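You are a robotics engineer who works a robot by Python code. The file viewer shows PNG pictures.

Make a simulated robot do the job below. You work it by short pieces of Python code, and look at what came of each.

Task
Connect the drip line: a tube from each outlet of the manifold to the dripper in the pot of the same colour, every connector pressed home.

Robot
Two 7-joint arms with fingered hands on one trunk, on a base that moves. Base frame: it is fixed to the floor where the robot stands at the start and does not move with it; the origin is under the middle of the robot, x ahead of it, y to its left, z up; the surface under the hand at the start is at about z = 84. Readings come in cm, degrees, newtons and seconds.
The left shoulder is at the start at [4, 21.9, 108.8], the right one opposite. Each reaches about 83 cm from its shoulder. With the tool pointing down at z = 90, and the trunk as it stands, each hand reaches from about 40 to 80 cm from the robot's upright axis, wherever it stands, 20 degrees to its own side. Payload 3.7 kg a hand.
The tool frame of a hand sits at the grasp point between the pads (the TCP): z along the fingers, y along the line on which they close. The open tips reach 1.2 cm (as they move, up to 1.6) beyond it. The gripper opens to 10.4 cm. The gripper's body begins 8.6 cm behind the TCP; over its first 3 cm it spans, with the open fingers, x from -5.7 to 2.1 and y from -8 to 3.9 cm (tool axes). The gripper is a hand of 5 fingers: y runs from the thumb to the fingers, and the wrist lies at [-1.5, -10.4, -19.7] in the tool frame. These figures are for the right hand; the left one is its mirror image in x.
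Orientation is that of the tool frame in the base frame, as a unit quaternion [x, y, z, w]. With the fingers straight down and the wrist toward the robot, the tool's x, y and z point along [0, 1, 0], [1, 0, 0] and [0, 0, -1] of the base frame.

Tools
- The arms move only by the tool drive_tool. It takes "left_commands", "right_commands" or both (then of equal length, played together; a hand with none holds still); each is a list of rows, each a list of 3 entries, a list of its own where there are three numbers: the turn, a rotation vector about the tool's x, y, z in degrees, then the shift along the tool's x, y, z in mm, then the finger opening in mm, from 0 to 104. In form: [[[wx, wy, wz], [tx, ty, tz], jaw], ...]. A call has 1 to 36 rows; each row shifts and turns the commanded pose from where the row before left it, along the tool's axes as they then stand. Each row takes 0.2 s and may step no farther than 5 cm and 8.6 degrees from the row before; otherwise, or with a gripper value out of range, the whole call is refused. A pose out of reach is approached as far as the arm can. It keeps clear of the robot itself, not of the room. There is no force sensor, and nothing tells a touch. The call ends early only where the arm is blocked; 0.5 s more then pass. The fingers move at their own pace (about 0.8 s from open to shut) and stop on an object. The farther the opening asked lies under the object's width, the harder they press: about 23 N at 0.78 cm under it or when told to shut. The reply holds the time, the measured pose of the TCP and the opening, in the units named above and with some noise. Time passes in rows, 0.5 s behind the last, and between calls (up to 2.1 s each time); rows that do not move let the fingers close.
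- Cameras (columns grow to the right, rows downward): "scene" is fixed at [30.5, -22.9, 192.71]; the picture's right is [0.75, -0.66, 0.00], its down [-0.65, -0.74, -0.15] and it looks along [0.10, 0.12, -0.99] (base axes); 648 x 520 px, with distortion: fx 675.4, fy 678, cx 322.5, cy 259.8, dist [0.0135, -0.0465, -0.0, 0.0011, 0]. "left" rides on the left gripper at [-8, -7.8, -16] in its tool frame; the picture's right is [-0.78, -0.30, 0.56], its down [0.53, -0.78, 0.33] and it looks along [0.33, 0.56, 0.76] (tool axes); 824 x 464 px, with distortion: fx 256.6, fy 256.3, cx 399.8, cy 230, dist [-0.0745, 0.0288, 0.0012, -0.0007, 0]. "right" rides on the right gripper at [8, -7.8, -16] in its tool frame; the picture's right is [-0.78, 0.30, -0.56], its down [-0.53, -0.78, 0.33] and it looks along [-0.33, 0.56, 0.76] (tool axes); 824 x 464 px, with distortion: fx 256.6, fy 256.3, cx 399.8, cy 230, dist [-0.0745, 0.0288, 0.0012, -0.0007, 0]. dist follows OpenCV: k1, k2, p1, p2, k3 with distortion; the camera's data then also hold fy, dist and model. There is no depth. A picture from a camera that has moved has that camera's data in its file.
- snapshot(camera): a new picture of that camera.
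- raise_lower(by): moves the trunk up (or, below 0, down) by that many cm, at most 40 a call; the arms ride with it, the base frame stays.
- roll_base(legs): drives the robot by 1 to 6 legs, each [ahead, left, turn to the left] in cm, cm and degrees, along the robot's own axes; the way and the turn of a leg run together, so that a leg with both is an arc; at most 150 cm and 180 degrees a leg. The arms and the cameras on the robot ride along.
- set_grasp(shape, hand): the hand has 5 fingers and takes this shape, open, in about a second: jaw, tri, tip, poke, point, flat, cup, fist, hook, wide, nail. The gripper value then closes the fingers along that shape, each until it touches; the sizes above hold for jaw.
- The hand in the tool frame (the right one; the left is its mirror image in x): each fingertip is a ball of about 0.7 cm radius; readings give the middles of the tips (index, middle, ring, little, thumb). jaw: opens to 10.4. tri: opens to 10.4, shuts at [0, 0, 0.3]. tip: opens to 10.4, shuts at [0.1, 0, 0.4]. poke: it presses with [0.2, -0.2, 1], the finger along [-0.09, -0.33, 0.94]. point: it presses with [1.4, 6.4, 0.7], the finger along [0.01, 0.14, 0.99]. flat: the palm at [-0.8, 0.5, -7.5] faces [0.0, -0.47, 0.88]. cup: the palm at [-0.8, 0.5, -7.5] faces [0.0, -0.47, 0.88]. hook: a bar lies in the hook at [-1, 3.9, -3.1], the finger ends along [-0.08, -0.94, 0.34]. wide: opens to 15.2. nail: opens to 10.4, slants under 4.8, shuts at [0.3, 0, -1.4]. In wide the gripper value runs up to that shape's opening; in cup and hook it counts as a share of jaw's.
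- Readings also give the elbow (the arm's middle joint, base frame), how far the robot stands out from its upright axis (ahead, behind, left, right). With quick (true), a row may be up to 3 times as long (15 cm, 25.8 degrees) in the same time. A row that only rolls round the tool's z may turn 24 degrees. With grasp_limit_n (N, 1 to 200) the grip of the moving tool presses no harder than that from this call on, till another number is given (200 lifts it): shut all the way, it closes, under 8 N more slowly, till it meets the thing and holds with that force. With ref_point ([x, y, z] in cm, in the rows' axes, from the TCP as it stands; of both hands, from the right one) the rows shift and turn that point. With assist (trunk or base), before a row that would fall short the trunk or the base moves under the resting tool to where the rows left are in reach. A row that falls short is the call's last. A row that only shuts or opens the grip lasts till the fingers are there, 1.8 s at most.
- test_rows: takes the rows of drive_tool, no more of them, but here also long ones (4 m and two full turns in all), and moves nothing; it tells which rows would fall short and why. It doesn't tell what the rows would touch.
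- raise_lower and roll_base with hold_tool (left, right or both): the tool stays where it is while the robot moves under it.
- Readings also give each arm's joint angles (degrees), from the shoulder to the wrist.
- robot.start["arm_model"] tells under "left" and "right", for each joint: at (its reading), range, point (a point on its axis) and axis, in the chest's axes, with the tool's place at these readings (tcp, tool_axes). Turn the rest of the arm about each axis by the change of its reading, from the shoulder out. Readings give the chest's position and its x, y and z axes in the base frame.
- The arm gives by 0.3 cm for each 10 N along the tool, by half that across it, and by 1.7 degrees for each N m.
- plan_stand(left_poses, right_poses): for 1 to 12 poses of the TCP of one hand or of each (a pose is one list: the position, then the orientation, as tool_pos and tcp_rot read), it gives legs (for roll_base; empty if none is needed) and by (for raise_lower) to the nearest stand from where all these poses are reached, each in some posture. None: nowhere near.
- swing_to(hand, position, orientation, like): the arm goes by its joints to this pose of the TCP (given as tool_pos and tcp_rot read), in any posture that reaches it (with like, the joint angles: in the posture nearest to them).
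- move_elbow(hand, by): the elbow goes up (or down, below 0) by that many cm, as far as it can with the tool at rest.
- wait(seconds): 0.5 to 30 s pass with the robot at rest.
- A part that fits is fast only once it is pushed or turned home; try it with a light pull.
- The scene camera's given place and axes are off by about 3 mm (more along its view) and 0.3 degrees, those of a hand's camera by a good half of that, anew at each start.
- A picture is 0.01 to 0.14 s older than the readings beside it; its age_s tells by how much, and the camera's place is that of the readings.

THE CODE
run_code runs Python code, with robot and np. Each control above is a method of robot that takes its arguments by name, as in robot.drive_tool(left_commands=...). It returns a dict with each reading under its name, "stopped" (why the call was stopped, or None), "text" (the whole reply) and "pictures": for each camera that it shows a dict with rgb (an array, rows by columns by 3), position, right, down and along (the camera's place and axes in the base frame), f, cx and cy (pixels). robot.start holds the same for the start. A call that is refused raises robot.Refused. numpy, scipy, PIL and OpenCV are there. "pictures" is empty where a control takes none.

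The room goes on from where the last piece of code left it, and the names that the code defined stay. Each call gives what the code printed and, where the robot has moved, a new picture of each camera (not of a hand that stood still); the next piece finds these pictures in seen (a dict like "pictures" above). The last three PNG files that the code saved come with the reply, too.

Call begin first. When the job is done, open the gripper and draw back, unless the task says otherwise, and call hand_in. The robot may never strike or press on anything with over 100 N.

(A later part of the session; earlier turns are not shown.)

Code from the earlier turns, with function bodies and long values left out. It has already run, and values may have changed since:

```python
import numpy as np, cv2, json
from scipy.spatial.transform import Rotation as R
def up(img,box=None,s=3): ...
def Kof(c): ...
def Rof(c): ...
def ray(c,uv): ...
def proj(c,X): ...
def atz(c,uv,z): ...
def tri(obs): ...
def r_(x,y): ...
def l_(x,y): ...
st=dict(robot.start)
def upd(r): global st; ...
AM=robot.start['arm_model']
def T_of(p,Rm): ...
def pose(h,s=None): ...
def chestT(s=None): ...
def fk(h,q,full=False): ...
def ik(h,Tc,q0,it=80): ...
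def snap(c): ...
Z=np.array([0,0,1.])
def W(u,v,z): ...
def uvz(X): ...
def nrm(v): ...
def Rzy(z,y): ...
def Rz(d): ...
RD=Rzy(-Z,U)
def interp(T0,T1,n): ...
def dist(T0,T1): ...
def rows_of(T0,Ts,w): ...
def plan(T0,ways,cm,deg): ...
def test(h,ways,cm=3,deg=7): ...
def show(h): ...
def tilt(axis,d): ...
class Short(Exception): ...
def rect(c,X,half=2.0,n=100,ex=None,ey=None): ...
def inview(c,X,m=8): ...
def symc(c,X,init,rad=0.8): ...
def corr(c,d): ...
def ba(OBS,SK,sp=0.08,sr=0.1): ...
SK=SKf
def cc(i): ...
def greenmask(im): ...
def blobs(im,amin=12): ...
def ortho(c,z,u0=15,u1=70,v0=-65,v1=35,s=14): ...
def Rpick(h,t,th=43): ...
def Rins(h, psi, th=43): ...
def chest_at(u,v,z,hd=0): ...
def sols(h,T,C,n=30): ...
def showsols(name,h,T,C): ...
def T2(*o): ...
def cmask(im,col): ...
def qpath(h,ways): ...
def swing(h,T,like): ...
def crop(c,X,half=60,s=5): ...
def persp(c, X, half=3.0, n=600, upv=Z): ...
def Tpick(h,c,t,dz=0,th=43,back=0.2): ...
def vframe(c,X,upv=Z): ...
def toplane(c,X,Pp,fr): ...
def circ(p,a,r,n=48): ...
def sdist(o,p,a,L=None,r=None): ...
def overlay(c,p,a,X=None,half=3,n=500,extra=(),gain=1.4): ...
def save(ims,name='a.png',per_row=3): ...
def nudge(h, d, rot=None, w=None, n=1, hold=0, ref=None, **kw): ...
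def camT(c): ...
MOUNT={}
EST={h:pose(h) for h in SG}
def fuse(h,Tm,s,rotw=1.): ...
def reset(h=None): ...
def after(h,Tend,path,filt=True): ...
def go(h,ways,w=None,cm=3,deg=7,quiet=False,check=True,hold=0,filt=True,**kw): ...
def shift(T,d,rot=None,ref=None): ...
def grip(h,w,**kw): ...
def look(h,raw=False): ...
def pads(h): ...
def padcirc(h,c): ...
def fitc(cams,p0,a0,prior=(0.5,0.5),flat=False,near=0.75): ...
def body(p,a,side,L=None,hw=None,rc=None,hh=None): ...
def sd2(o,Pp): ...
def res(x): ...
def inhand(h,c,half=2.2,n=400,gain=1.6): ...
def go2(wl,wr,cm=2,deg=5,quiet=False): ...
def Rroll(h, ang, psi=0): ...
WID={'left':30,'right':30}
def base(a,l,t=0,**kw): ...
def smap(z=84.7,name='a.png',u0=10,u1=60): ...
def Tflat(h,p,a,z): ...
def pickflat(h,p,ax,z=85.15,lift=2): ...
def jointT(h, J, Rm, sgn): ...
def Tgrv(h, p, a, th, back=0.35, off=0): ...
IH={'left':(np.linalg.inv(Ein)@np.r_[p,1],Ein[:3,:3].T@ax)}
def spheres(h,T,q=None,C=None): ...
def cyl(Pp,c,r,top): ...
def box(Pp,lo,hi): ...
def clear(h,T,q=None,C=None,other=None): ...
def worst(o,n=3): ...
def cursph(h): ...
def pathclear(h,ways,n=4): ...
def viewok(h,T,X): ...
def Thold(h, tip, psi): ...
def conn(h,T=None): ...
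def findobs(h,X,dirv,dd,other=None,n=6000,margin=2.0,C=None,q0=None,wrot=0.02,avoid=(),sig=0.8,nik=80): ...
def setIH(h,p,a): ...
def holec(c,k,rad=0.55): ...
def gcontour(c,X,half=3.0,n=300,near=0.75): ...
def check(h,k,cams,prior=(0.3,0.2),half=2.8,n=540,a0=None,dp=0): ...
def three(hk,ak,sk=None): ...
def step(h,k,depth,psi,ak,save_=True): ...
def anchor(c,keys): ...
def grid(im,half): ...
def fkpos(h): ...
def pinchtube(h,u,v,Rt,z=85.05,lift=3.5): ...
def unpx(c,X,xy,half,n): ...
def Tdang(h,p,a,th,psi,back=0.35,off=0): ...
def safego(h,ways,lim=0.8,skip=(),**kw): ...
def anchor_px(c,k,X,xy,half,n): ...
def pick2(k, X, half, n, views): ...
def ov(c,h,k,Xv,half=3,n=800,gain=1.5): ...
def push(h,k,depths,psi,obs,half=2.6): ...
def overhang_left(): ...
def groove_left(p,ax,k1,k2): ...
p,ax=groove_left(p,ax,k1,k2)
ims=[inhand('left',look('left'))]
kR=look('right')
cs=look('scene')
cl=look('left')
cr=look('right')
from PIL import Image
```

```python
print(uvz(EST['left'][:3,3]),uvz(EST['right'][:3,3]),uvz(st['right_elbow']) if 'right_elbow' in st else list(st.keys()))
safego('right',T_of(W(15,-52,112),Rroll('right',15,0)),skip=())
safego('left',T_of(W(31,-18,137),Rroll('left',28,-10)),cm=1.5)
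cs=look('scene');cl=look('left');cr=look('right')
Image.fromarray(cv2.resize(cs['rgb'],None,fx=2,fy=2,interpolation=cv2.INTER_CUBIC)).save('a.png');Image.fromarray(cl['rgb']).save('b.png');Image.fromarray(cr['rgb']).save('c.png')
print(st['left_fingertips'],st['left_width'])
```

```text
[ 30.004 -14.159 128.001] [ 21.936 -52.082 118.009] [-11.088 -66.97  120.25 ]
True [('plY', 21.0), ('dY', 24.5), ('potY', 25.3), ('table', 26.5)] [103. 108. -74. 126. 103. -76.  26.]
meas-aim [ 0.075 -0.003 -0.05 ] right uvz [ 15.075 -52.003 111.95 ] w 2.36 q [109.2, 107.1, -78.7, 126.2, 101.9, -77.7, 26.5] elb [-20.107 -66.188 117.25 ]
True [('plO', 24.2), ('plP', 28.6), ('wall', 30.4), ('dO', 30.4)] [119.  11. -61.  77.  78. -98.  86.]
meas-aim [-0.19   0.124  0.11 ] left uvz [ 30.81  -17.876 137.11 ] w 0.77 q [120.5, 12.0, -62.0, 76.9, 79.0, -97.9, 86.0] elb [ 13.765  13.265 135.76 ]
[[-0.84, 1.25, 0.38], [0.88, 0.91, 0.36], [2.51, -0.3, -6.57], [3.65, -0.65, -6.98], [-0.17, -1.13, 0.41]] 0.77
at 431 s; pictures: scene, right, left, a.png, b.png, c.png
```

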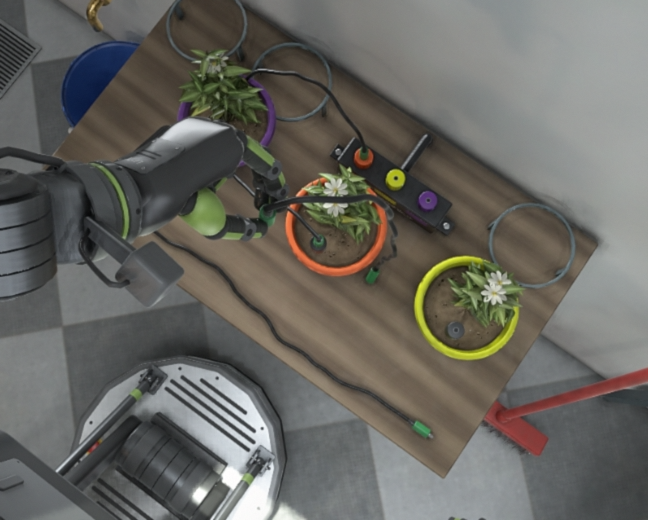

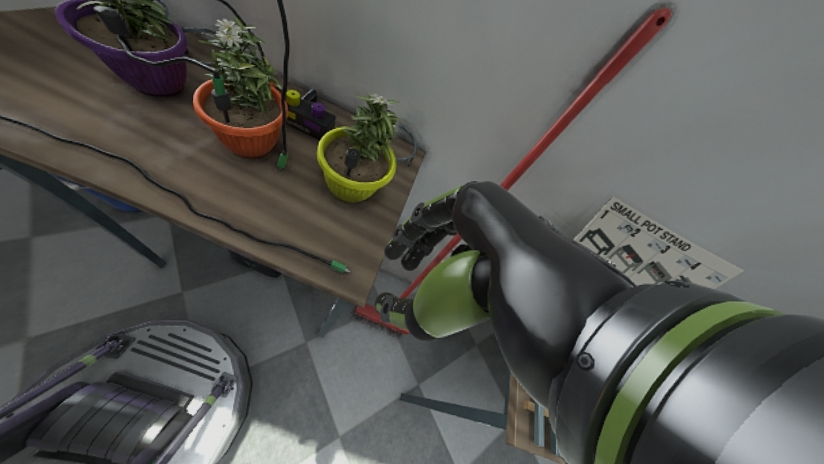

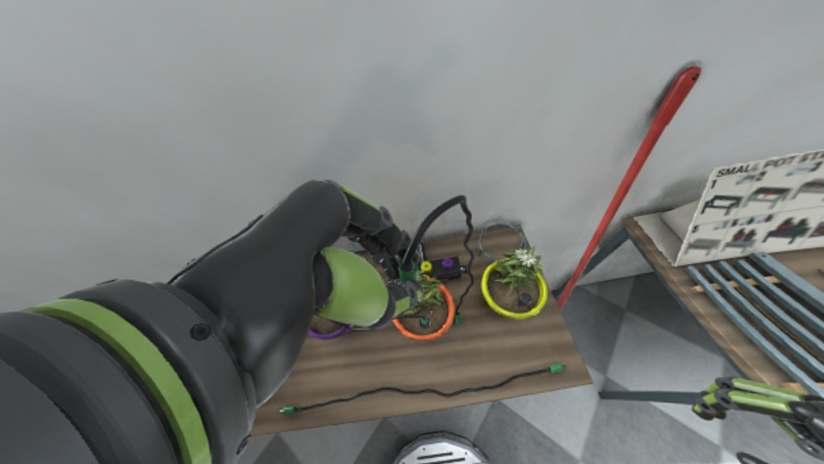

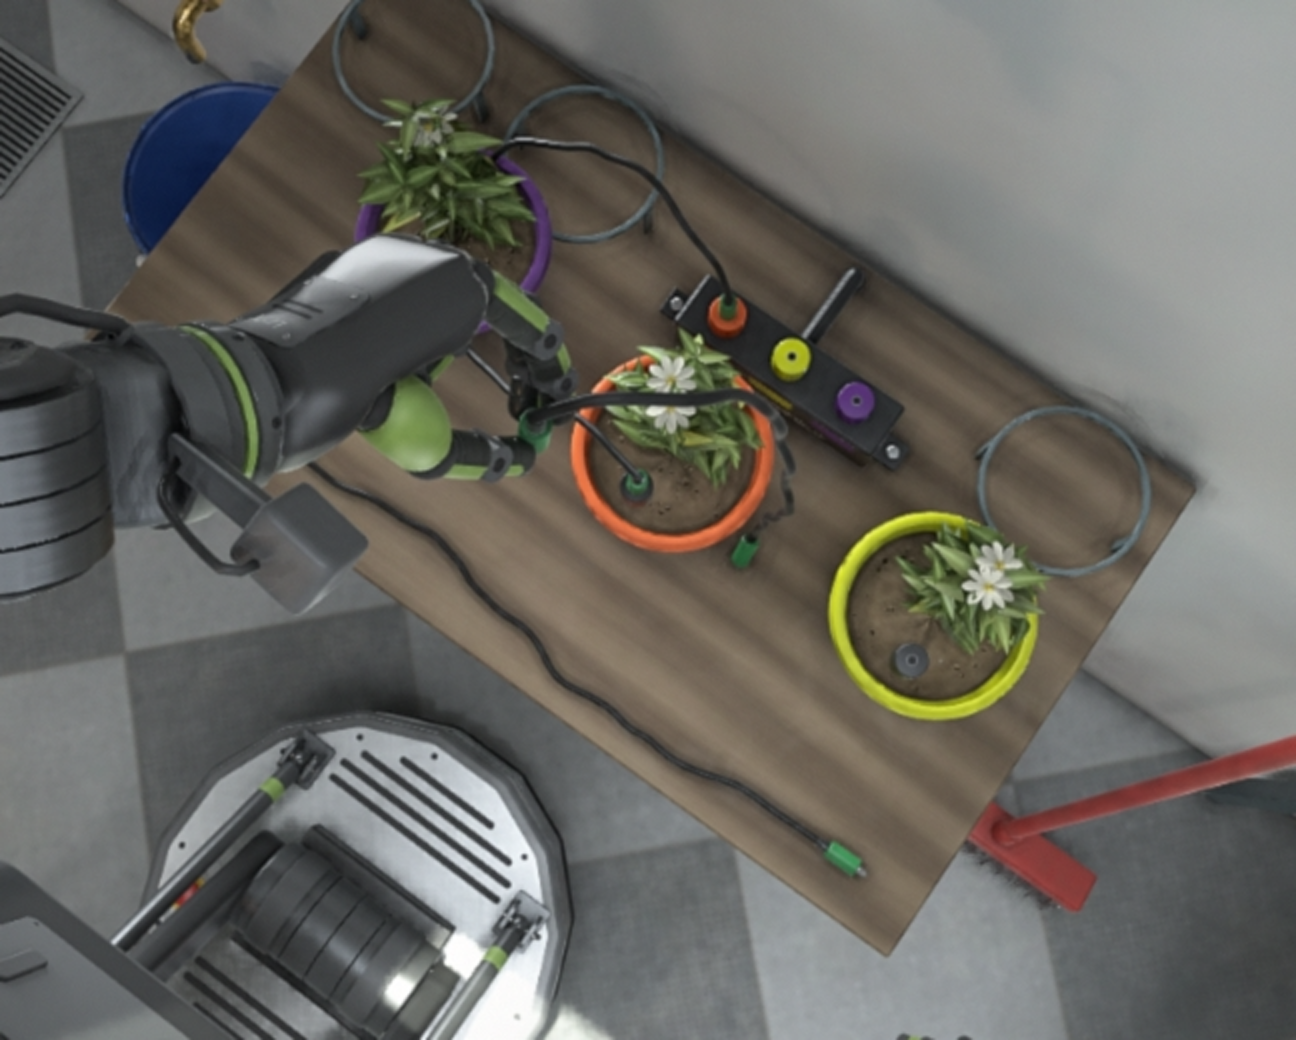

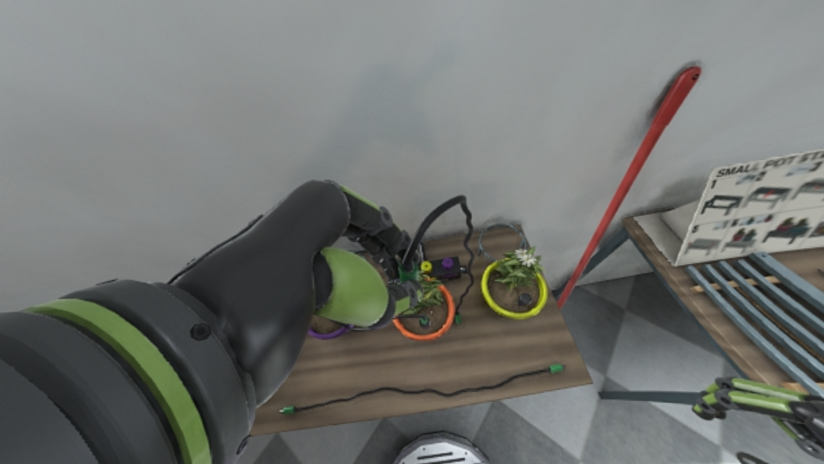

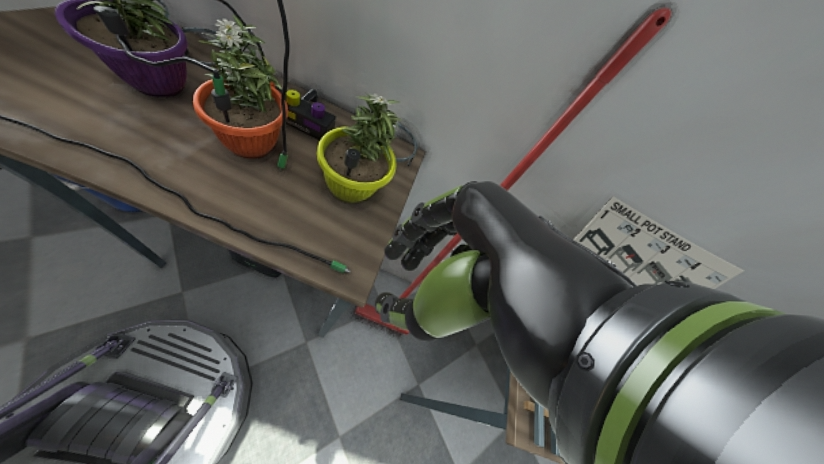

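```python
safego('left',[T_of(W(28,-18,142),Rroll('left',25,-10)),T_of(W(22,-20,142),Rroll('left',22,-15))],cm=1.5)
base(0,-12)
cs=look('scene');cl=look('left');cr=look('right')
print(st['left_fingertips'],st['left_width'])
save([inhand('left',cl)],'a.png')
```

```text
True [('arm', 29.4), ('wall', 31.4), ('plO', 32.8), ('plP', 36.0)] [ 133.    4.  -61.   71.   85. -111.   93.]
meas-aim [ 0.024  0.083 -0.11 ] left uvz [ 22.024 -19.917 141.89 ] w 0.79 q [143.0, 7.6, -76.7, 71.8, 99.2, -100.3, 92.8] elb [  5.662  11.069 144.59 ]
chest [-16.843 -25.649 118.72 ] [-10.3, -28.49, 13.2]
[[-0.78, 1.2, 0.43], [0.96, 0.95, 0.45], [2.51, -0.3, -6.57], [3.65, -0.65, -6.98], [-0.02, -1.06, 0.3]] 0.78
at 437 s; pictures: scene, right, left, a.png
```

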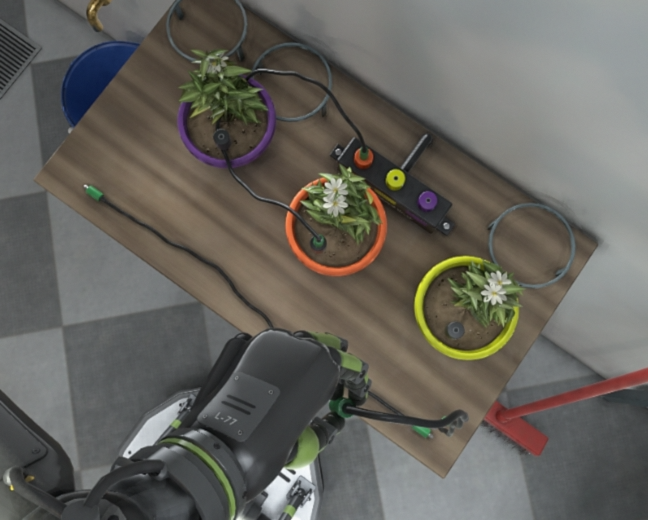

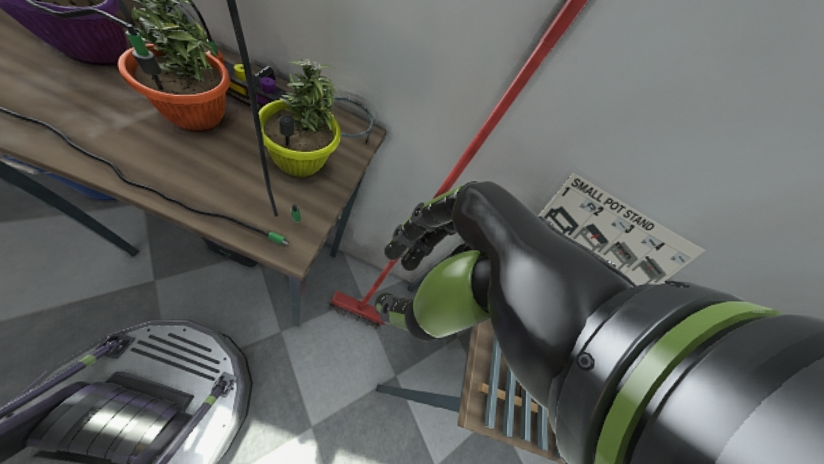

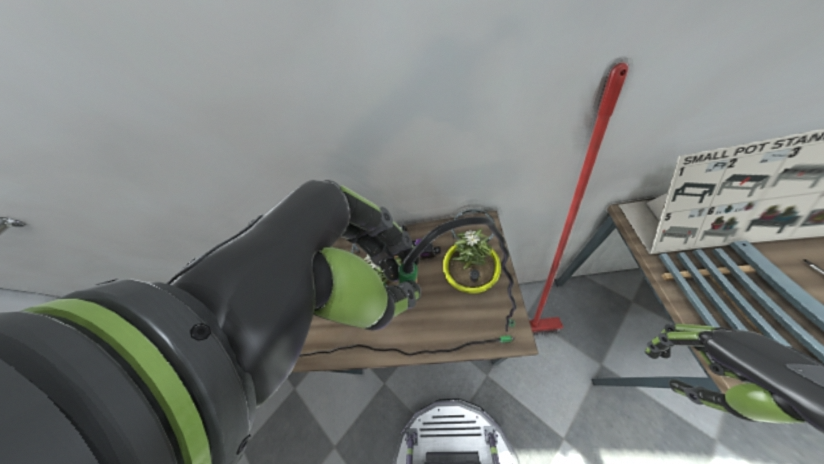

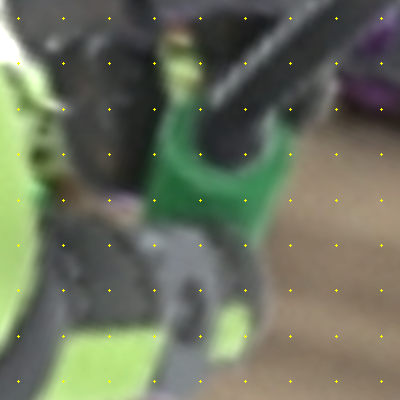

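```python
def crop(c,x0,y0,x1,y1,s=5): return cv2.resize(c['rgb'][y0:y1,x0:x1],None,fx=s,fy=s,interpolation=cv2.INTER_CUBIC)
ims=[crop(cr,230,150,350,270,4)]
for i in range(5):
    upd(robot.wait(seconds=0.7));cr=look('right');ims.append(crop(cr,230,150,350,270,4))
save(ims)
```

```text
at 444 s; pictures: scene, a.png
```

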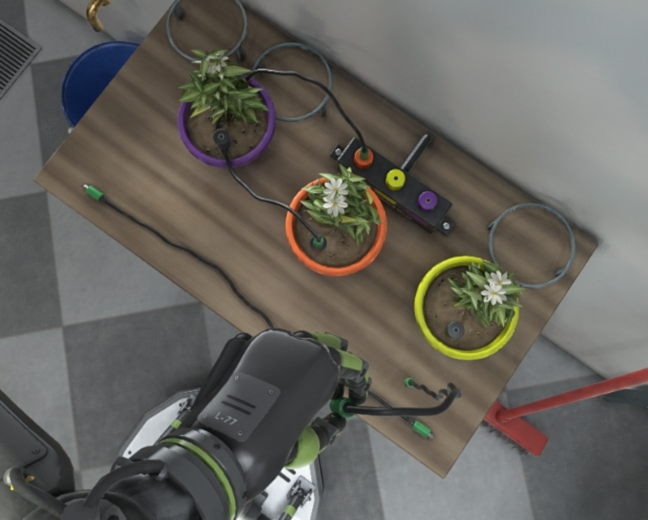

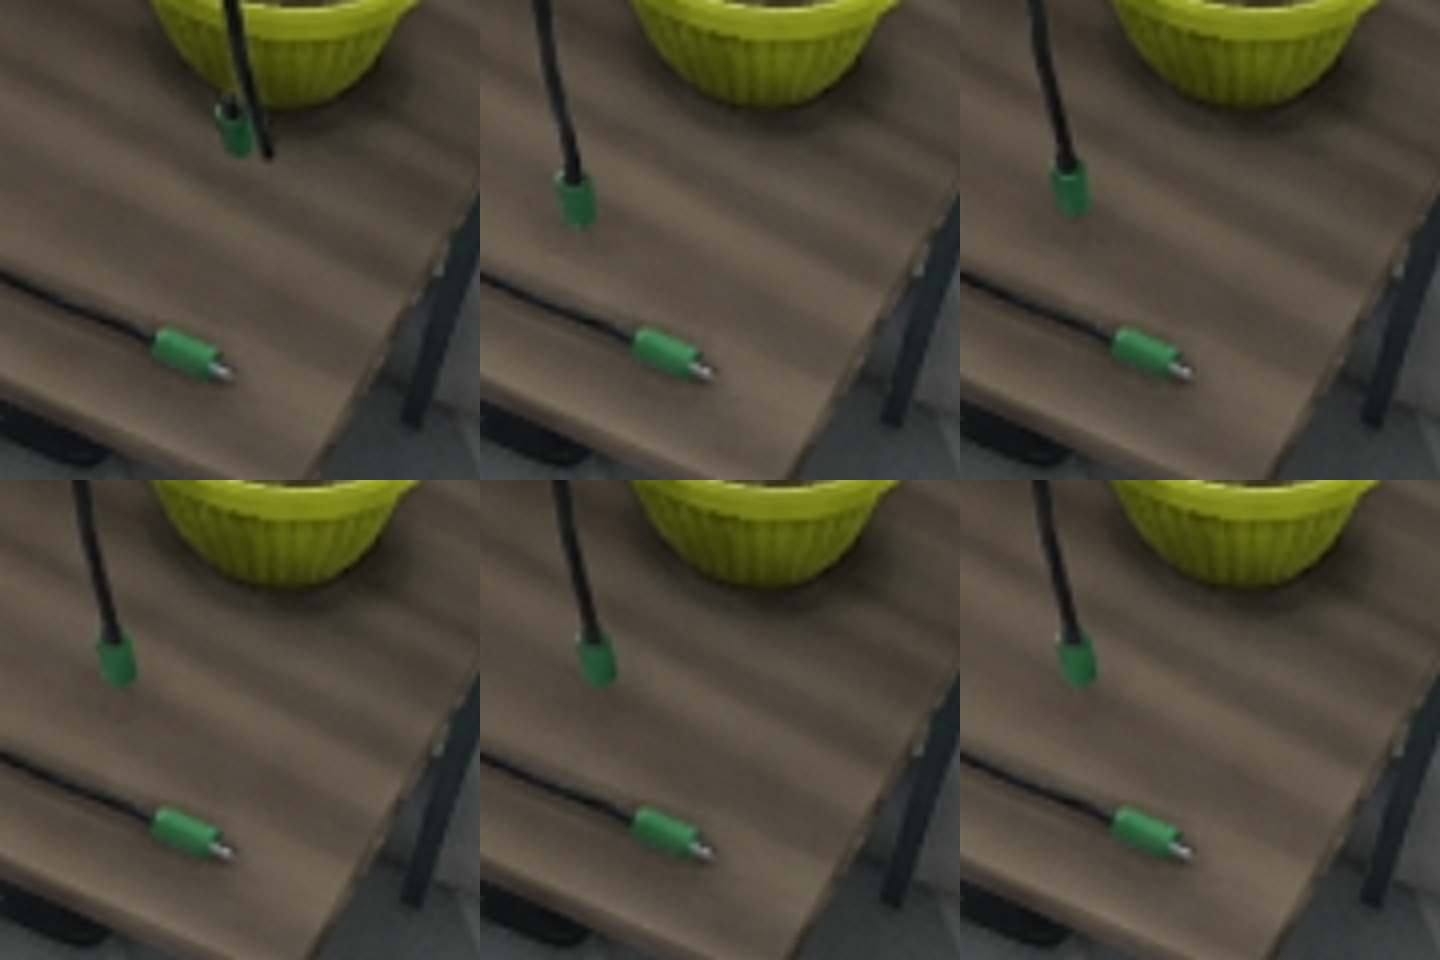

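```python
cs=look('scene');cr=look('right')
Xf,e=tri([(cs,(409,382)),(cr,(259.5,195))]);print(uvz(Xf),e,uvz(EST['left'][:3,3]))
print(pathclear('left',[T_of(W(26,-50,141),Rroll('left',24,-20)),T_of(W(28,-50,118),Rroll('left',26,-20))]))
print(uvz(EST['right'][:3,3]))
```

```text
[ 29.04  -41.142  87.944] [0.06837973120304792, 0.06837973120304261] [ 22.042 -32.099 141.877]
(False, [('arm', 9.9), ('plY', 15.4), ('dY', 20.7), ('potY', 22.9)], array([ 129.,  -18., -100.,   72.,   88.,  -74.,  122.]))
[ 14.979 -63.9   112.033]
at 444 s; pictures: none, as the robot has not moved
```

```python
safego('left',T_of(W(17,-34,144),Rroll('left',22,-15)),cm=0.8)
upd(robot.wait(seconds=3))
p0=W(24,-43,90)
Th=Tdang('right',p0,-Z,15,psi=-25,off=7)
safego('right',[shift(Th,W(-3,-4,8)-W(0,0,0)),Th],w=34)
cs=look('scene');cl=look('left');cr=look('right')
save([overlay(c,p0,-Z,half=5,n=500) for c in (cs,cl,cr)])
```

```text
True [('arm', 26.6), ('plY', 40.0), ('wall', 41.0), ('plO', 41.1)] [ 148.    4.  -74.   69.  103. -104.   96.]
meas-aim [0.101 0.283 0.07 ] left uvz [ 17.101 -33.717 144.07 ] w 0.87 q [147.6, 4.0, -73.3, 69.3, 102.0, -104.6, 95.8] elb [  3.555  -3.041 145.91 ]
False [('table', 4.9), ('potY', 11.8), ('dY', 14.5), ('plY', 15.9)] [ 115.   63. -145.  141.   26.  -65.  128.]
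Traceback (most recent call last):
  File "code105", line 5, in <module>
    safego('right',[shift(Th,W(-3,-4,8)-W(0,0,0)),Th],w=34)
    ~~~~~~^^^^^^^^^^^^^^^^^^^^^^^^^^^^^^^^^^^^^^^^^^^^^^^^^
  File "code85", line 5, in safego
    return go(h,ways,**kw)
  File "code23", line 24, in go
    if 'every row is in reach' not in t: raise Short(t)
                                         ^^^^^^^^^^^^^^
Short: right hand would fall short: row 4, 5, 6, 8 (row 4: joint 4 at its end (1 is at the shoulder); short by 0.7 cm and 1.0 degrees; another posture of the arm reaches the last pose; with assist the robot looks for a place from which the rows are in reach)
right fingertips at the last pose, as now bent (base frame): [[34.1, -42.4, 90.4], [33.8, -44.1, 90.0], [30.6, -46.6, 95.2], [30.3, -47.8, 95.6], [30.1, -42.5, 90.3]]
at 450 s; pictures: scene, left
```

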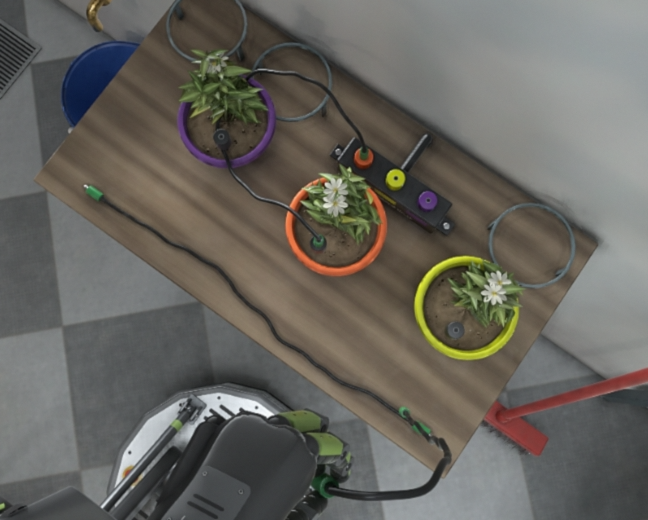

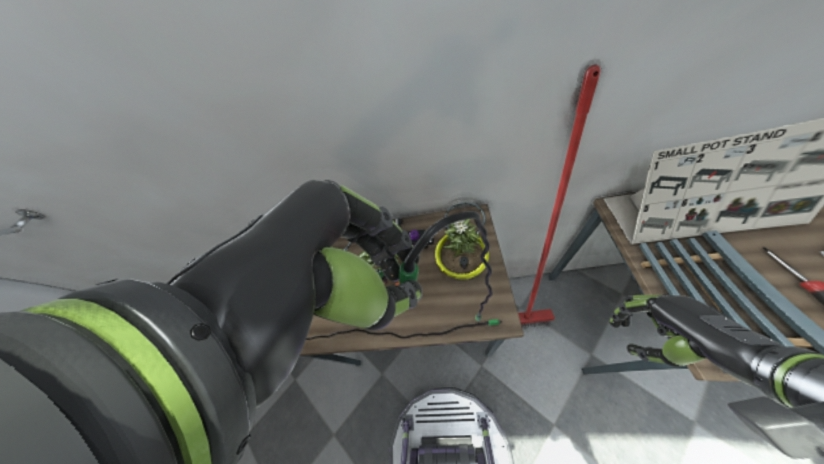

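```python
WID['right']=24
print(np.array(AM['right']['range']).T, np.array(AM['left']['range']).T)
C0=chestT()
def tryik(h,T,d=(0,0,0),q0=None):
    C=shift(C0,W(*d)-W(0,0,0));q0=np.array(st[h+'_joint angles']) if q0 is None else q0
    q,ok=ik(h,np.linalg.inv(C)@T,q0);rg=np.array(AM[h]['range']);return ok,round(float(min((q-rg[:,0]).min(),(rg[:,1]-q).min())),0),q.round(0)
for d in [(0,0,0),(-7,0,0),(-7,5,0),(0,0,3)]:
    for psi in (-25,-10,5):
        print(d,psi,tryik('right',Tdang('right',p0,-Z,15,psi=psi,off=5),d))
    for psi in (-40,-20,0):
        print('   left dY',psi,tryik('left',Thold('left',SK['dY'],psi),d))
```

```text
[[ -66.  -23. -147.    2. -164. -115. -172.]
 [ 170.  147.  147.  144.  164.  115.  172.]] [[ -66.  -23. -147.    2. -164. -115. -172.]
 [ 170.  147.  147.  144.  164.  115.  172.]]
(0, 0, 0) -25 (True, 4.0, array([  85.,   67., -110.,  140.,   29.,  -74.,  117.]))
(0, 0, 0) -10 (True, 9.0, array([  88.,   73., -111.,  135.,   33.,  -57.,   97.]))
(0, 0, 0) 5 (True, 16.0, array([  88.,   75., -110.,  128.,   46.,  -43.,   72.]))
   left dY -40 (True, 13.0, array([ 106.,  -10., -113.,   81.,   59.,  -73.,  154.]))
   left dY -20 (True, 24.0, array([ 101.,    1., -108.,   87.,   51.,  -61.,  137.]))
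   left dY 0 (True, 32.0, array([  95.,    9., -101.,   85.,   55.,  -46.,  108.]))
(-7, 0, 0) -25 (True, 18.0, array([  85.,   61., -106.,  126.,   35.,  -68.,  110.]))
(-7, 0, 0) -10 (True, 23.0, array([  87.,   65., -106.,  121.,   41.,  -53.,   90.]))
(-7, 0, 0) 5 (True, 30.0, array([  89.,   65., -108.,  114.,   56.,  -39.,   65.]))
   left dY -40 (True, 11.0, array([ 101.,  -12., -112.,   62.,   59.,  -67.,  140.]))
   left dY -20 (True, 21.0, array([  97.,   -2., -106.,   69.,   55.,  -53.,  122.]))
   left dY 0 (True, 26.0, array([ 92.,   3., -98.,  65.,  67., -40.,  88.]))
(-7, 5, 0) -25 (True, 19.0, array([  87.,   70., -108.,  125.,   37.,  -61.,  103.]))
(-7, 5, 0) -10 (True, 25.0, array([  88.,   72., -107.,  119.,   46.,  -46.,   81.]))
(-7, 5, 0) 5 (True, 34.0, array([  90.,   71., -108.,  110.,   66.,  -36.,   51.]))
   left dY -40 (True, 1.0, array([  95.,  -22., -106.,   47.,   56.,  -68.,  133.]))
   left dY -20 (True, 11.0, array([  96.,  -12., -107.,   57.,   59.,  -52.,  119.]))
   left dY 0 (True, 17.0, array([ 92.,  -6., -99.,  54.,  69., -40.,  86.]))
(0, 0, 3) -25 (True, 6.0, array([  82.,   65., -114.,  138.,   22.,  -72.,  120.]))
(0, 0, 3) -10 (True, 11.0, array([  85.,   71., -115.,  133.,   26.,  -54.,  102.]))
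(0, 0, 3) 5 (True, 18.0, array([  86.,   73., -114.,  126.,   39.,  -39.,   78.]))
   left dY -40 (True, 12.0, array([ 103.,  -11., -115.,   80.,   57.,  -72.,  156.]))
   left dY -20 (True, 23.0, array([  98.,    0., -110.,   86.,   47.,  -59.,  139.]))
   left dY 0 (True, 31.0, array([  93.,    8., -103.,   85.,   51.,  -44.,  111.]))
at 450 s; pictures: none, as the robot has not moved
```

```python
base(-6,0,hold_tool='left');print(uvz(pose('left')[:3,3]),st['left_fingertips'])
Th=Tdang('right',p0,-Z,15,psi=-20,off=8)
safego('right',[shift(Th,W(-2,-3,8)-W(0,0,0)),Th],w=34)
upd(robot.wait(seconds=1))
cs=look('scene');cl=look('left');cr=look('right')
save([overlay(c,p0,-Z,half=5,n=500) for c in (cs,cl,cr)])
```

```text
chest [-22.845 -25.493 118.66 ] [-16.14, -30.05, 13.4]
[ 17.26  -33.868 144.   ] [[-0.81, 1.15, 0.41], [0.86, 1.02, 0.39], [2.51, -0.3, -6.57], [3.65, -0.65, -6.98], [0.03, -1.18, 0.3]]
True [('table', 4.9), ('potY', 12.0), ('dY', 14.8), ('plY', 16.0)] [  83.   70. -102.  128.   36.  -61.  100.]
meas-aim [-0.139  0.203 -0.044] right uvz [ 21.049 -50.228  90.6  ] w 3.17 q [81.2, 70.9, -101.5, 129.2, 35.5, -61.6, 99.9] elb [ -6.471 -76.761 116.65 ]
at 457 s; pictures: scene, right, left, a.png
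```

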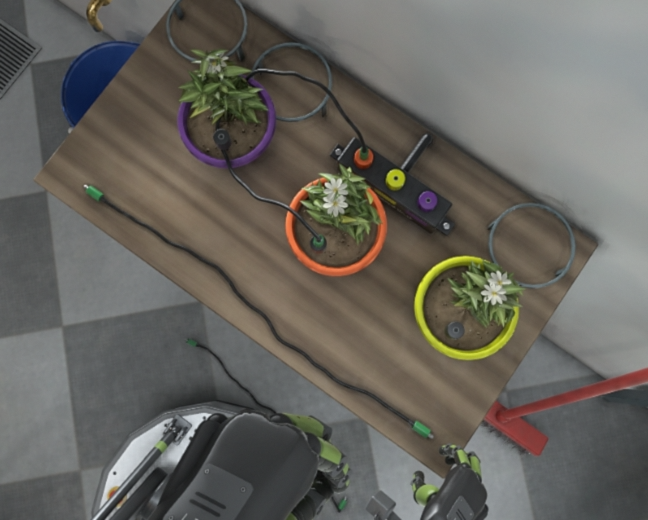

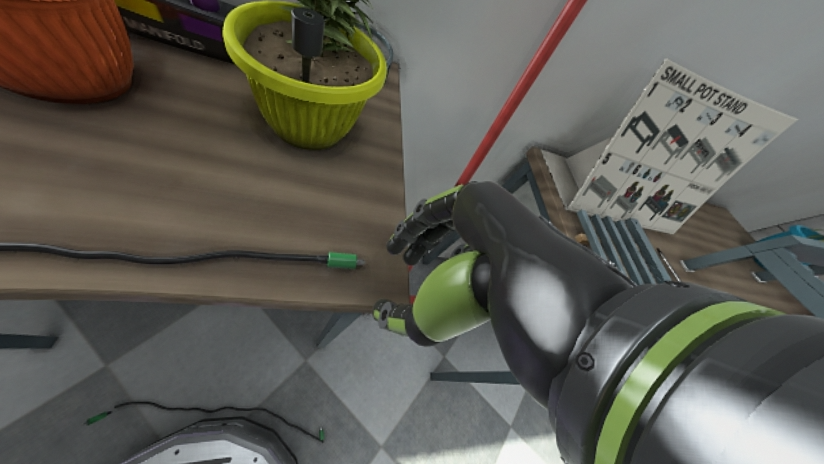

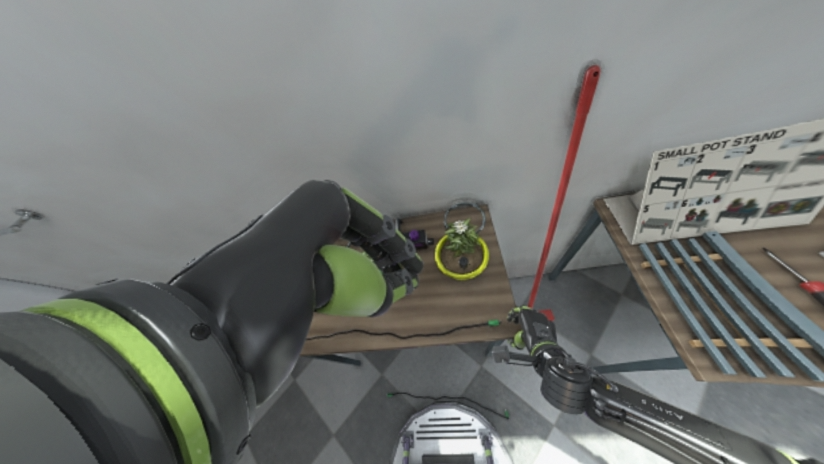

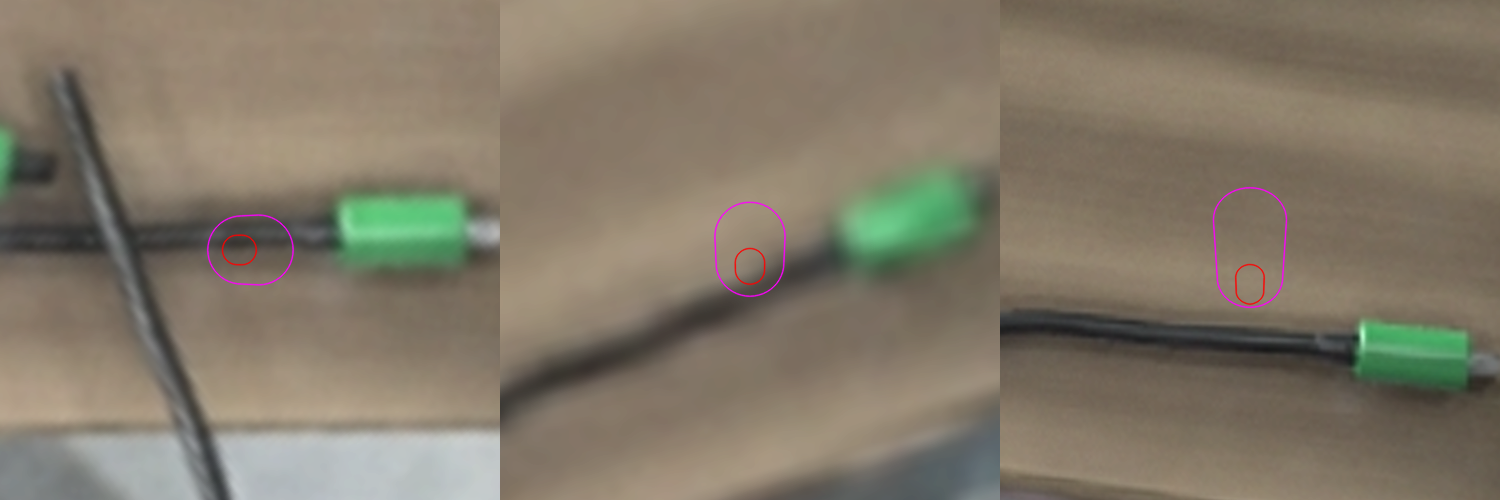

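```python
upd(robot.wait(seconds=1))
cs=look('scene');cl=look('left');cr=look('right')
Image.fromarray(cv2.resize(cs['rgb'][260:,60:460],None,fx=3,fy=3,interpolation=cv2.INTER_CUBIC)).save('a.png')
Image.fromarray(crop(cr,40,340,400,464,4)).save('b.png')
print(uvz(atz(cs,(191,342),0.7)),uvz(atz(cs,(342,504),0.7)))
print(uvz(atz(cr,(95,419),0.7)),uvz(atz(cr,(321,435),0.7)))
print({k:v for k,v in st.items() if k not in('text','pictures')})
for u_,v_ in((20,-10),(20,-40)):
    T=T_of(W(u_,v_,1.5),RD)
    print(robot.plan_stand(left_poses=[list(T[:3,3])+list(R.from_matrix(T[:3,:3]).as_quat())])['text'])
```

```text
[6.584 5.289 0.7  ] [ -4.244 -54.479   0.7  ]
[4.649 6.189 0.7  ] [ -4.72  -54.107   0.7  ]
{'stopped': None, 'clock': 458.8, 'left_tool_pos': [24.7, -28.87, 144.04], 'left_tcp_rot': [0.501, 0.844, -0.096, 0.164], 'left_width': 0.01, 'left_shape': 'tri', 'left_fingertips': [[-0.85, 0.47, 0.42], [0.8, 0.31, 0.36], [2.51, -0.46, -6.58], [3.67, -0.59, -7.08], [-0.08, -0.22, 0.22]], 'left_joint angles': [144.4, 1.7, -77.1, 60.8, 98.5, -100.8, 87.7], 'left_elbow': [0.25, -4.25, 144.92], 'right_tool_pos': [32.23, -43.92, 90.65], 'right_tcp_rot': [0.738, 0.662, 0.098, -0.088], 'right_width': 3.17, 'right_shape': 'tri', 'right_fingertips': [[0.85, 2.37, 0.34], [-0.94, 2.37, 0.4], [-2.5, -0.68, -5.55], [-3.61, -0.83, -6.19], [-0.01, -2.49, 0.27]], 'right_joint angles': [81.2, 71.0, -101.4, 129.2, 35.6, -61.6, 99.8], 'right_elbow': [10.85, -75.92, 116.61], 'trunk travel left (down, up)': [-42.5, 4.6], 'robot x, y, heading': [-16.14, -30.05, 13.4], 'stands out': [49.4, 32.5, 27.9, 58.2], 'chest position': [-16.12, -30.07, 118.81], 'chest axes': [[0.9723, 0.2339, -0.0015], [-0.2339, 0.9723, 0.0018], [0.0019, -0.0014, 1.0]], 'arm_model': {'left': {'at': [120.74, 38.2, -60.81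, 118.81, 98.23, -114.46, 81.16], 'range': [[-66.0, 170.0], [-23.0, 147.0], [-147.0, 147.0], [2.0, 144.0], [-164.0, 164.0], [-115.0, 115.0], [-172.0, 172.0]], 'point': [[3.87, 15.12, 0.06], [3.87, 21.97, 0.05], [10.3, 27.86, 3.88], [25.71, 40.22, 14.2], [25.81, 32.22, 19.47], [23.06, 14.33, 27.75], [26.38, 14.32, 23.36]], 'axis': [[0.0, -1.0, 0.0005], [-0.5122, 0.0005, 0.8589], [-0.6749, -0.6186, -0.4022], [0.7062, -0.3836, -0.5951], [0.1378, 0.8989, -0.4158], [-0.7885, -0.1545, -0.5954], [-0.6027, 0.0009, 0.798]], 'slides': [False, False, False, False, False, False, False], 'tcp': [33.53, 12.8, 8.04], 'tool_axes': [[-0.0001, 1.0, -0.0013], [1.0, 0.0001, 0.0011], [0.0011, -0.0013, -1.0]]}, 'right': {'at': [79.5, 54.22, -35.56, 125.33, -104.99, 114.45, -124.9], 'range': [[-66.0, 170.0], [-23.0, 147.0], [-147.0, 147.0], [2.0, 144.0], [-164.0, 164.0], [-115.0, 115.0], [-172.0, 172.0]], 'point': [[3.87, -15.0, 0.07], [3.87, -21.86, 0.07], [9.35, -29.58, -0.93], [23.34, -46.91, -1.84], [26.54, -40.84, 4.85], [29.85, -25.97, 17.66], [33.16, -25.97, 13.28]], 'axis': [[0.0, -1.0, 0.0005], [-0.1811, -0.0005, -0.9835], [0.5751, -0.8113, -0.1054], [-0.5437, -0.4753, 0.6917], [0.1662, 0.7469, 0.6438], [-0.654, 0.5721, -0.4949], [0.603, -0.0007, -0.7977]], 'slides': [False, False, False, False, False, False, False], 'tcp': [40.32, -24.48, -2.05], 'tool_axes': [[0.0004, 1.0, -0.0006], [1.0, -0.0004, 0.0015], [0.0015, -0.0006, -1.0]]}}, "left joints allow a turn about the tool's z of": [160.0, -40.0], "right joints allow a turn about the tool's z of": [100.0, -40.0], 'taken': '', 'right hand out of reach, approached as far as the arm can': 'row 4 (row 4: joint 7 at its end (1 is at the shoulder); short by 2.9 cm and 0.0 degrees)', 'stopped in leg 1': "the robot was blocked (the scanner: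 something stands in the base's way); the commanded pose is now the measured one"}
legs: None
by: None
legs: [[15.0, -37.5, 0.0], [0.0, 0.0, -30.0]]
by: -40.0
at 459 s; pictures: scene, a.png, b.png
```

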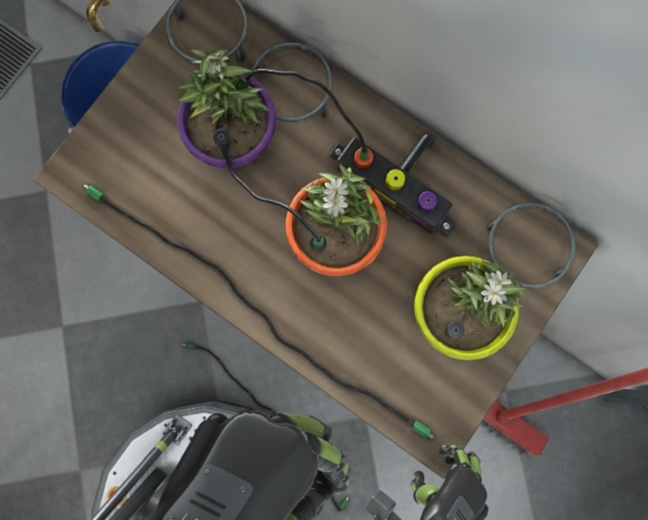

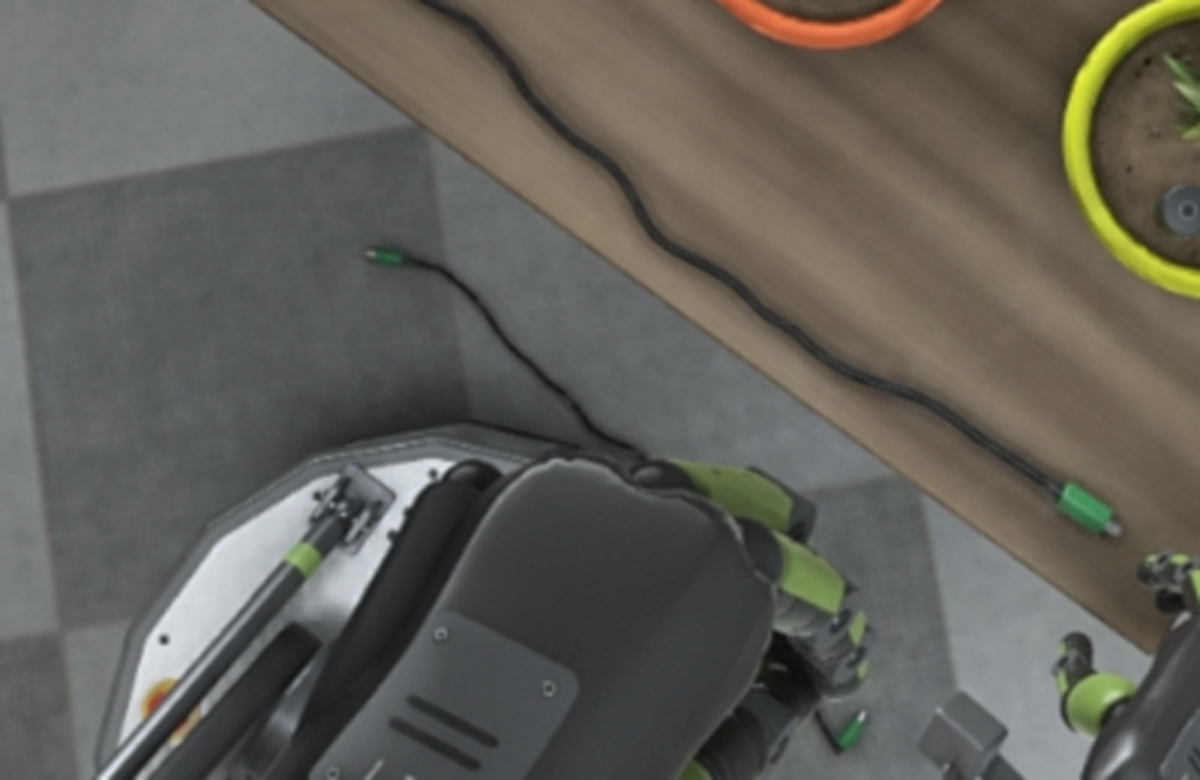

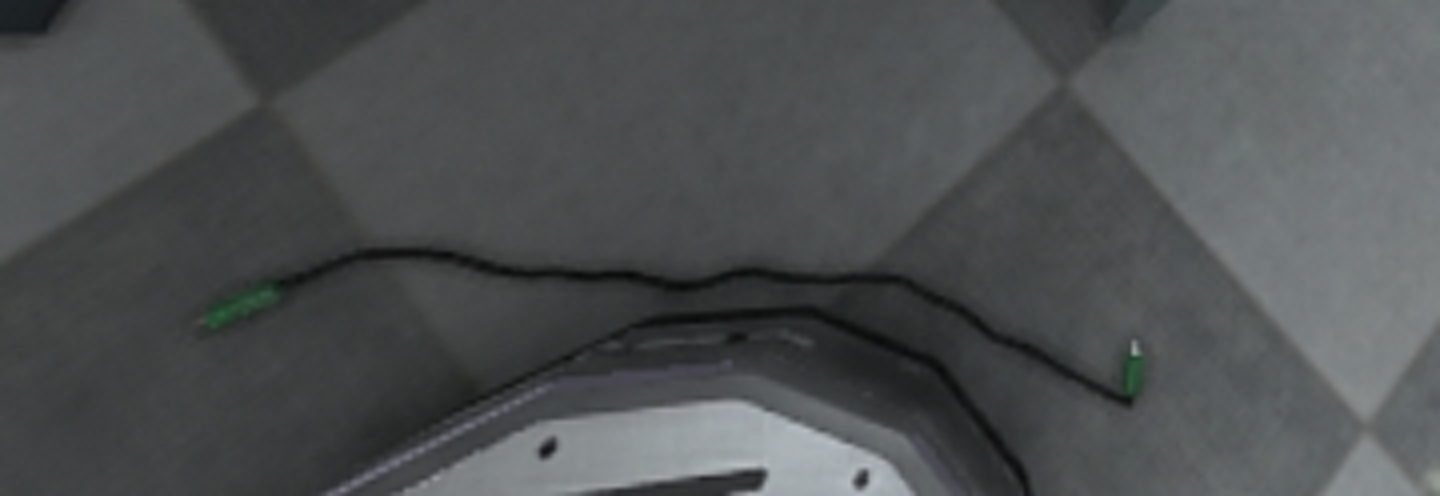

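```python
Image.fromarray(np.vstack([ortho(cs,0.4,u0=-20,u1=20,v0=-70,v1=20,s=14),ortho(cr,0.4,u0=-20,u1=20,v0=-70,v1=20,s=14)])).save('a.png')
C0=chestT();print(uvz(C0[:3,3]))
pR=W(-4.5,-54.3,0.75)
for dv in (8,12,16,20):
  for du in (0,-3):
    d=(du,dv,-42)
    out=[]
    for pit in (0,-10):
        Rm=Rz(-90)@RD;Rm=Rm@R.from_rotvec([np.radians(pit),0,0]).as_matrix()
        T=T_of(pR,Rm);ok,m,q=tryik('right',T,d,q0=np.array([20,30,-60,40,60,-30,0.]))
        ax=uvz(C0[:3,3])[:2]+d[:2];wr=uvz(T[:3,:3]@[-1.5,-10.4,-19.7]+T[:3,3]);cm_=uvz((T@MOUNT['right'])[:3,3])
        out.append((ok,m,q.tolist(),round(np.linalg.norm(wr[:2]-ax),1),round(np.linalg.norm(cm_[:2]-ax),1)))
    print(d,out)
```

```text
[-22.739 -25.436 118.81 ]
(0, 8, -42) [(True, 33.0, [-8.0, 10.0, -14.0, 44.0, -37.0, -51.0, 133.0], np.float64(31.3), np.float64(39.2)), (True, 27.0, [-2.0, 5.0, -14.0, 31.0, -53.0, -55.0, 145.0], np.float64(28.6), np.float64(37.2))]
(-3, 8, -42) [(True, 33.0, [-3.0, 10.0, -16.0, 40.0, -35.0, -51.0, 132.0], np.float64(33.0), np.float64(41.2)), (True, 21.0, [5.0, 4.0, -16.0, 23.0, -51.0, -54.0, 147.0], np.float64(30.5), np.float64(39.4))]
(0, 12, -42) [(True, 36.0, [-7.0, 13.0, -12.0, 42.0, -35.0, -47.0, 130.0], np.float64(34.8), np.float64(42.2)), (True, 27.0, [-1.0, 8.0, -11.0, 29.0, -53.0, -51.0, 144.0], np.float64(31.9), np.float64(40.2))]
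(-3, 12, -42) [(True, 35.0, [-1.0, 13.0, -15.0, 37.0, -33.0, -47.0, 130.0], np.float64(36.3), np.float64(44.1)), (True, 17.0, [6.0, 7.0, -14.0, 19.0, -52.0, -50.0, 147.0], np.float64(33.6), np.float64(42.2))]
(0, 16, -42) [(True, 35.0, [-5.0, 16.0, -10.0, 37.0, -34.0, -41.0, 128.0], np.float64(38.3), np.float64(45.4)), (True, 21.0, [2.0, 11.0, -10.0, 23.0, -54.0, -46.0, 145.0], np.float64(35.4), np.float64(43.3))]
(-3, 16, -42) [(True, 29.0, [1.0, 16.0, -13.0, 31.0, -32.0, -41.0, 129.0], np.float64(39.7), np.float64(47.2)), (False, 6.0, [12.0, 10.0, -14.0, 8.0, -55.0, -42.0, 151.0], np.float64(36.9), np.float64(45.1))]
(0, 20, -42) [(True, 26.0, [-1.0, 18.0, -8.0, 28.0, -34.0, -35.0, 128.0], np.float64(41.9), np.float64(48.7)), (False, 6.0, [9.0, 13.0, -10.0, 8.0, -60.0, -38.0, 153.0], np.float64(39.0), np.float64(46.5))]
(-3, 20, -42) [(True, 17.0, [7.0, 18.0, -12.0, 19.0, -34.0, -33.0, 130.0], np.float64(43.2), np.float64(50.4)), (False, 1.0, [17.0, 13.0, 1.0, 3.0, -76.0, -35.0, 157.0], np.float64(40.4), np.float64(48.3))]
at 459 s; pictures: a.png
```

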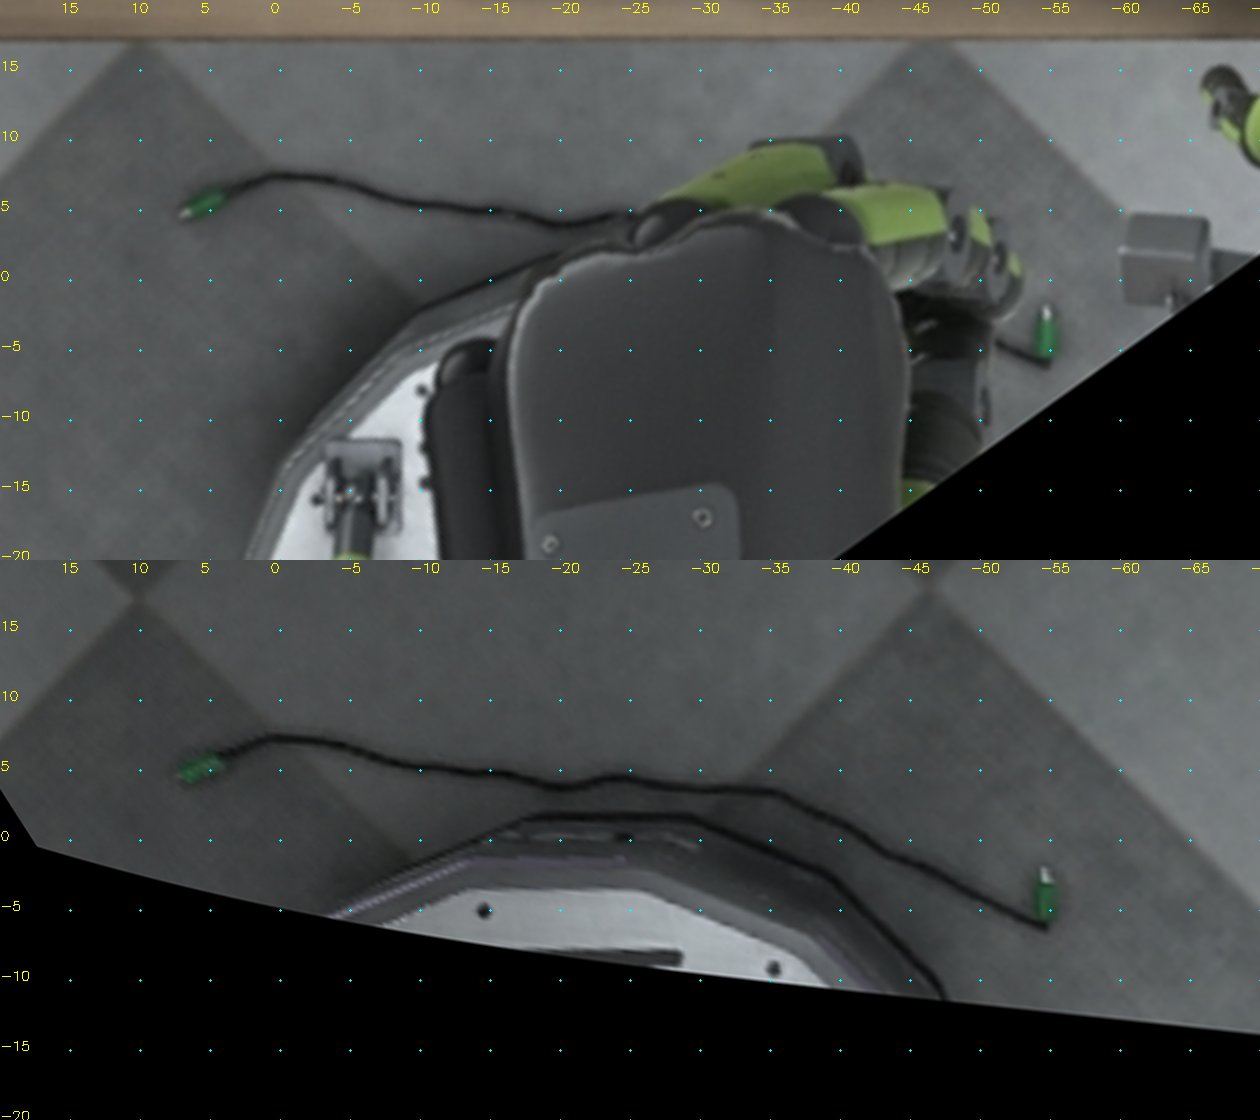

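```python
grip('left',30,grasp_limit_n=200)
safego('right',[T_of(W(19,-58,96),Rz(-25)@RD)],w=24)
go('right',[T_of(W(8,-70,90),Rz(-55)@RD)])
base(-2,0);base(0,14)
cs=look('scene');cr=look('right')
Image.fromarray(np.vstack([ortho(cs,0.4,u0=-20,u1=20,v0=-70,v1=20,s=14),ortho(cr,0.4,u0=-20,u1=20,v0=-70,v1=20,s=14)])).save('a.png')
print(st['stands out'])
```

```text
left width 2.9 tips [-0.91, 2.23, 0.41] [-0.03, -2.29, 0.3]
True [('table', 6.0), ('potY', 13.2), ('dY', 16.1), ('plY', 17.1)] [ 92.  76. -99. 131.  48. -79.  85.]
meas-aim [ 0.277 -0.236 -0.01 ] right uvz [ 19.277 -58.236  95.99 ] w 2.35 q [90.1, 76.3, -97.1, 131.1, 48.1, -79.8, 85.3] elb [ -9.483 -77.73  118.9  ]
meas-aim [-0.118  0.004  0.02 ] right uvz [  7.882 -69.996  90.02 ] w 2.35 q [79.9, 98.6, -102.6, 137.4, 36.6, -80.8, 104.3] elb [-21.578 -78.857 118.66 ]
chest [-24.927 -25.422 118.41 ] [-18.38, -30.04, 13.3]
chest [-24.814 -11.477 118.38 ] [-21.28, -16.71, 13.4]
[45.4, 32.9, 27.8, 60.4]
at 467 s; pictures: scene, right, left, a.png
```

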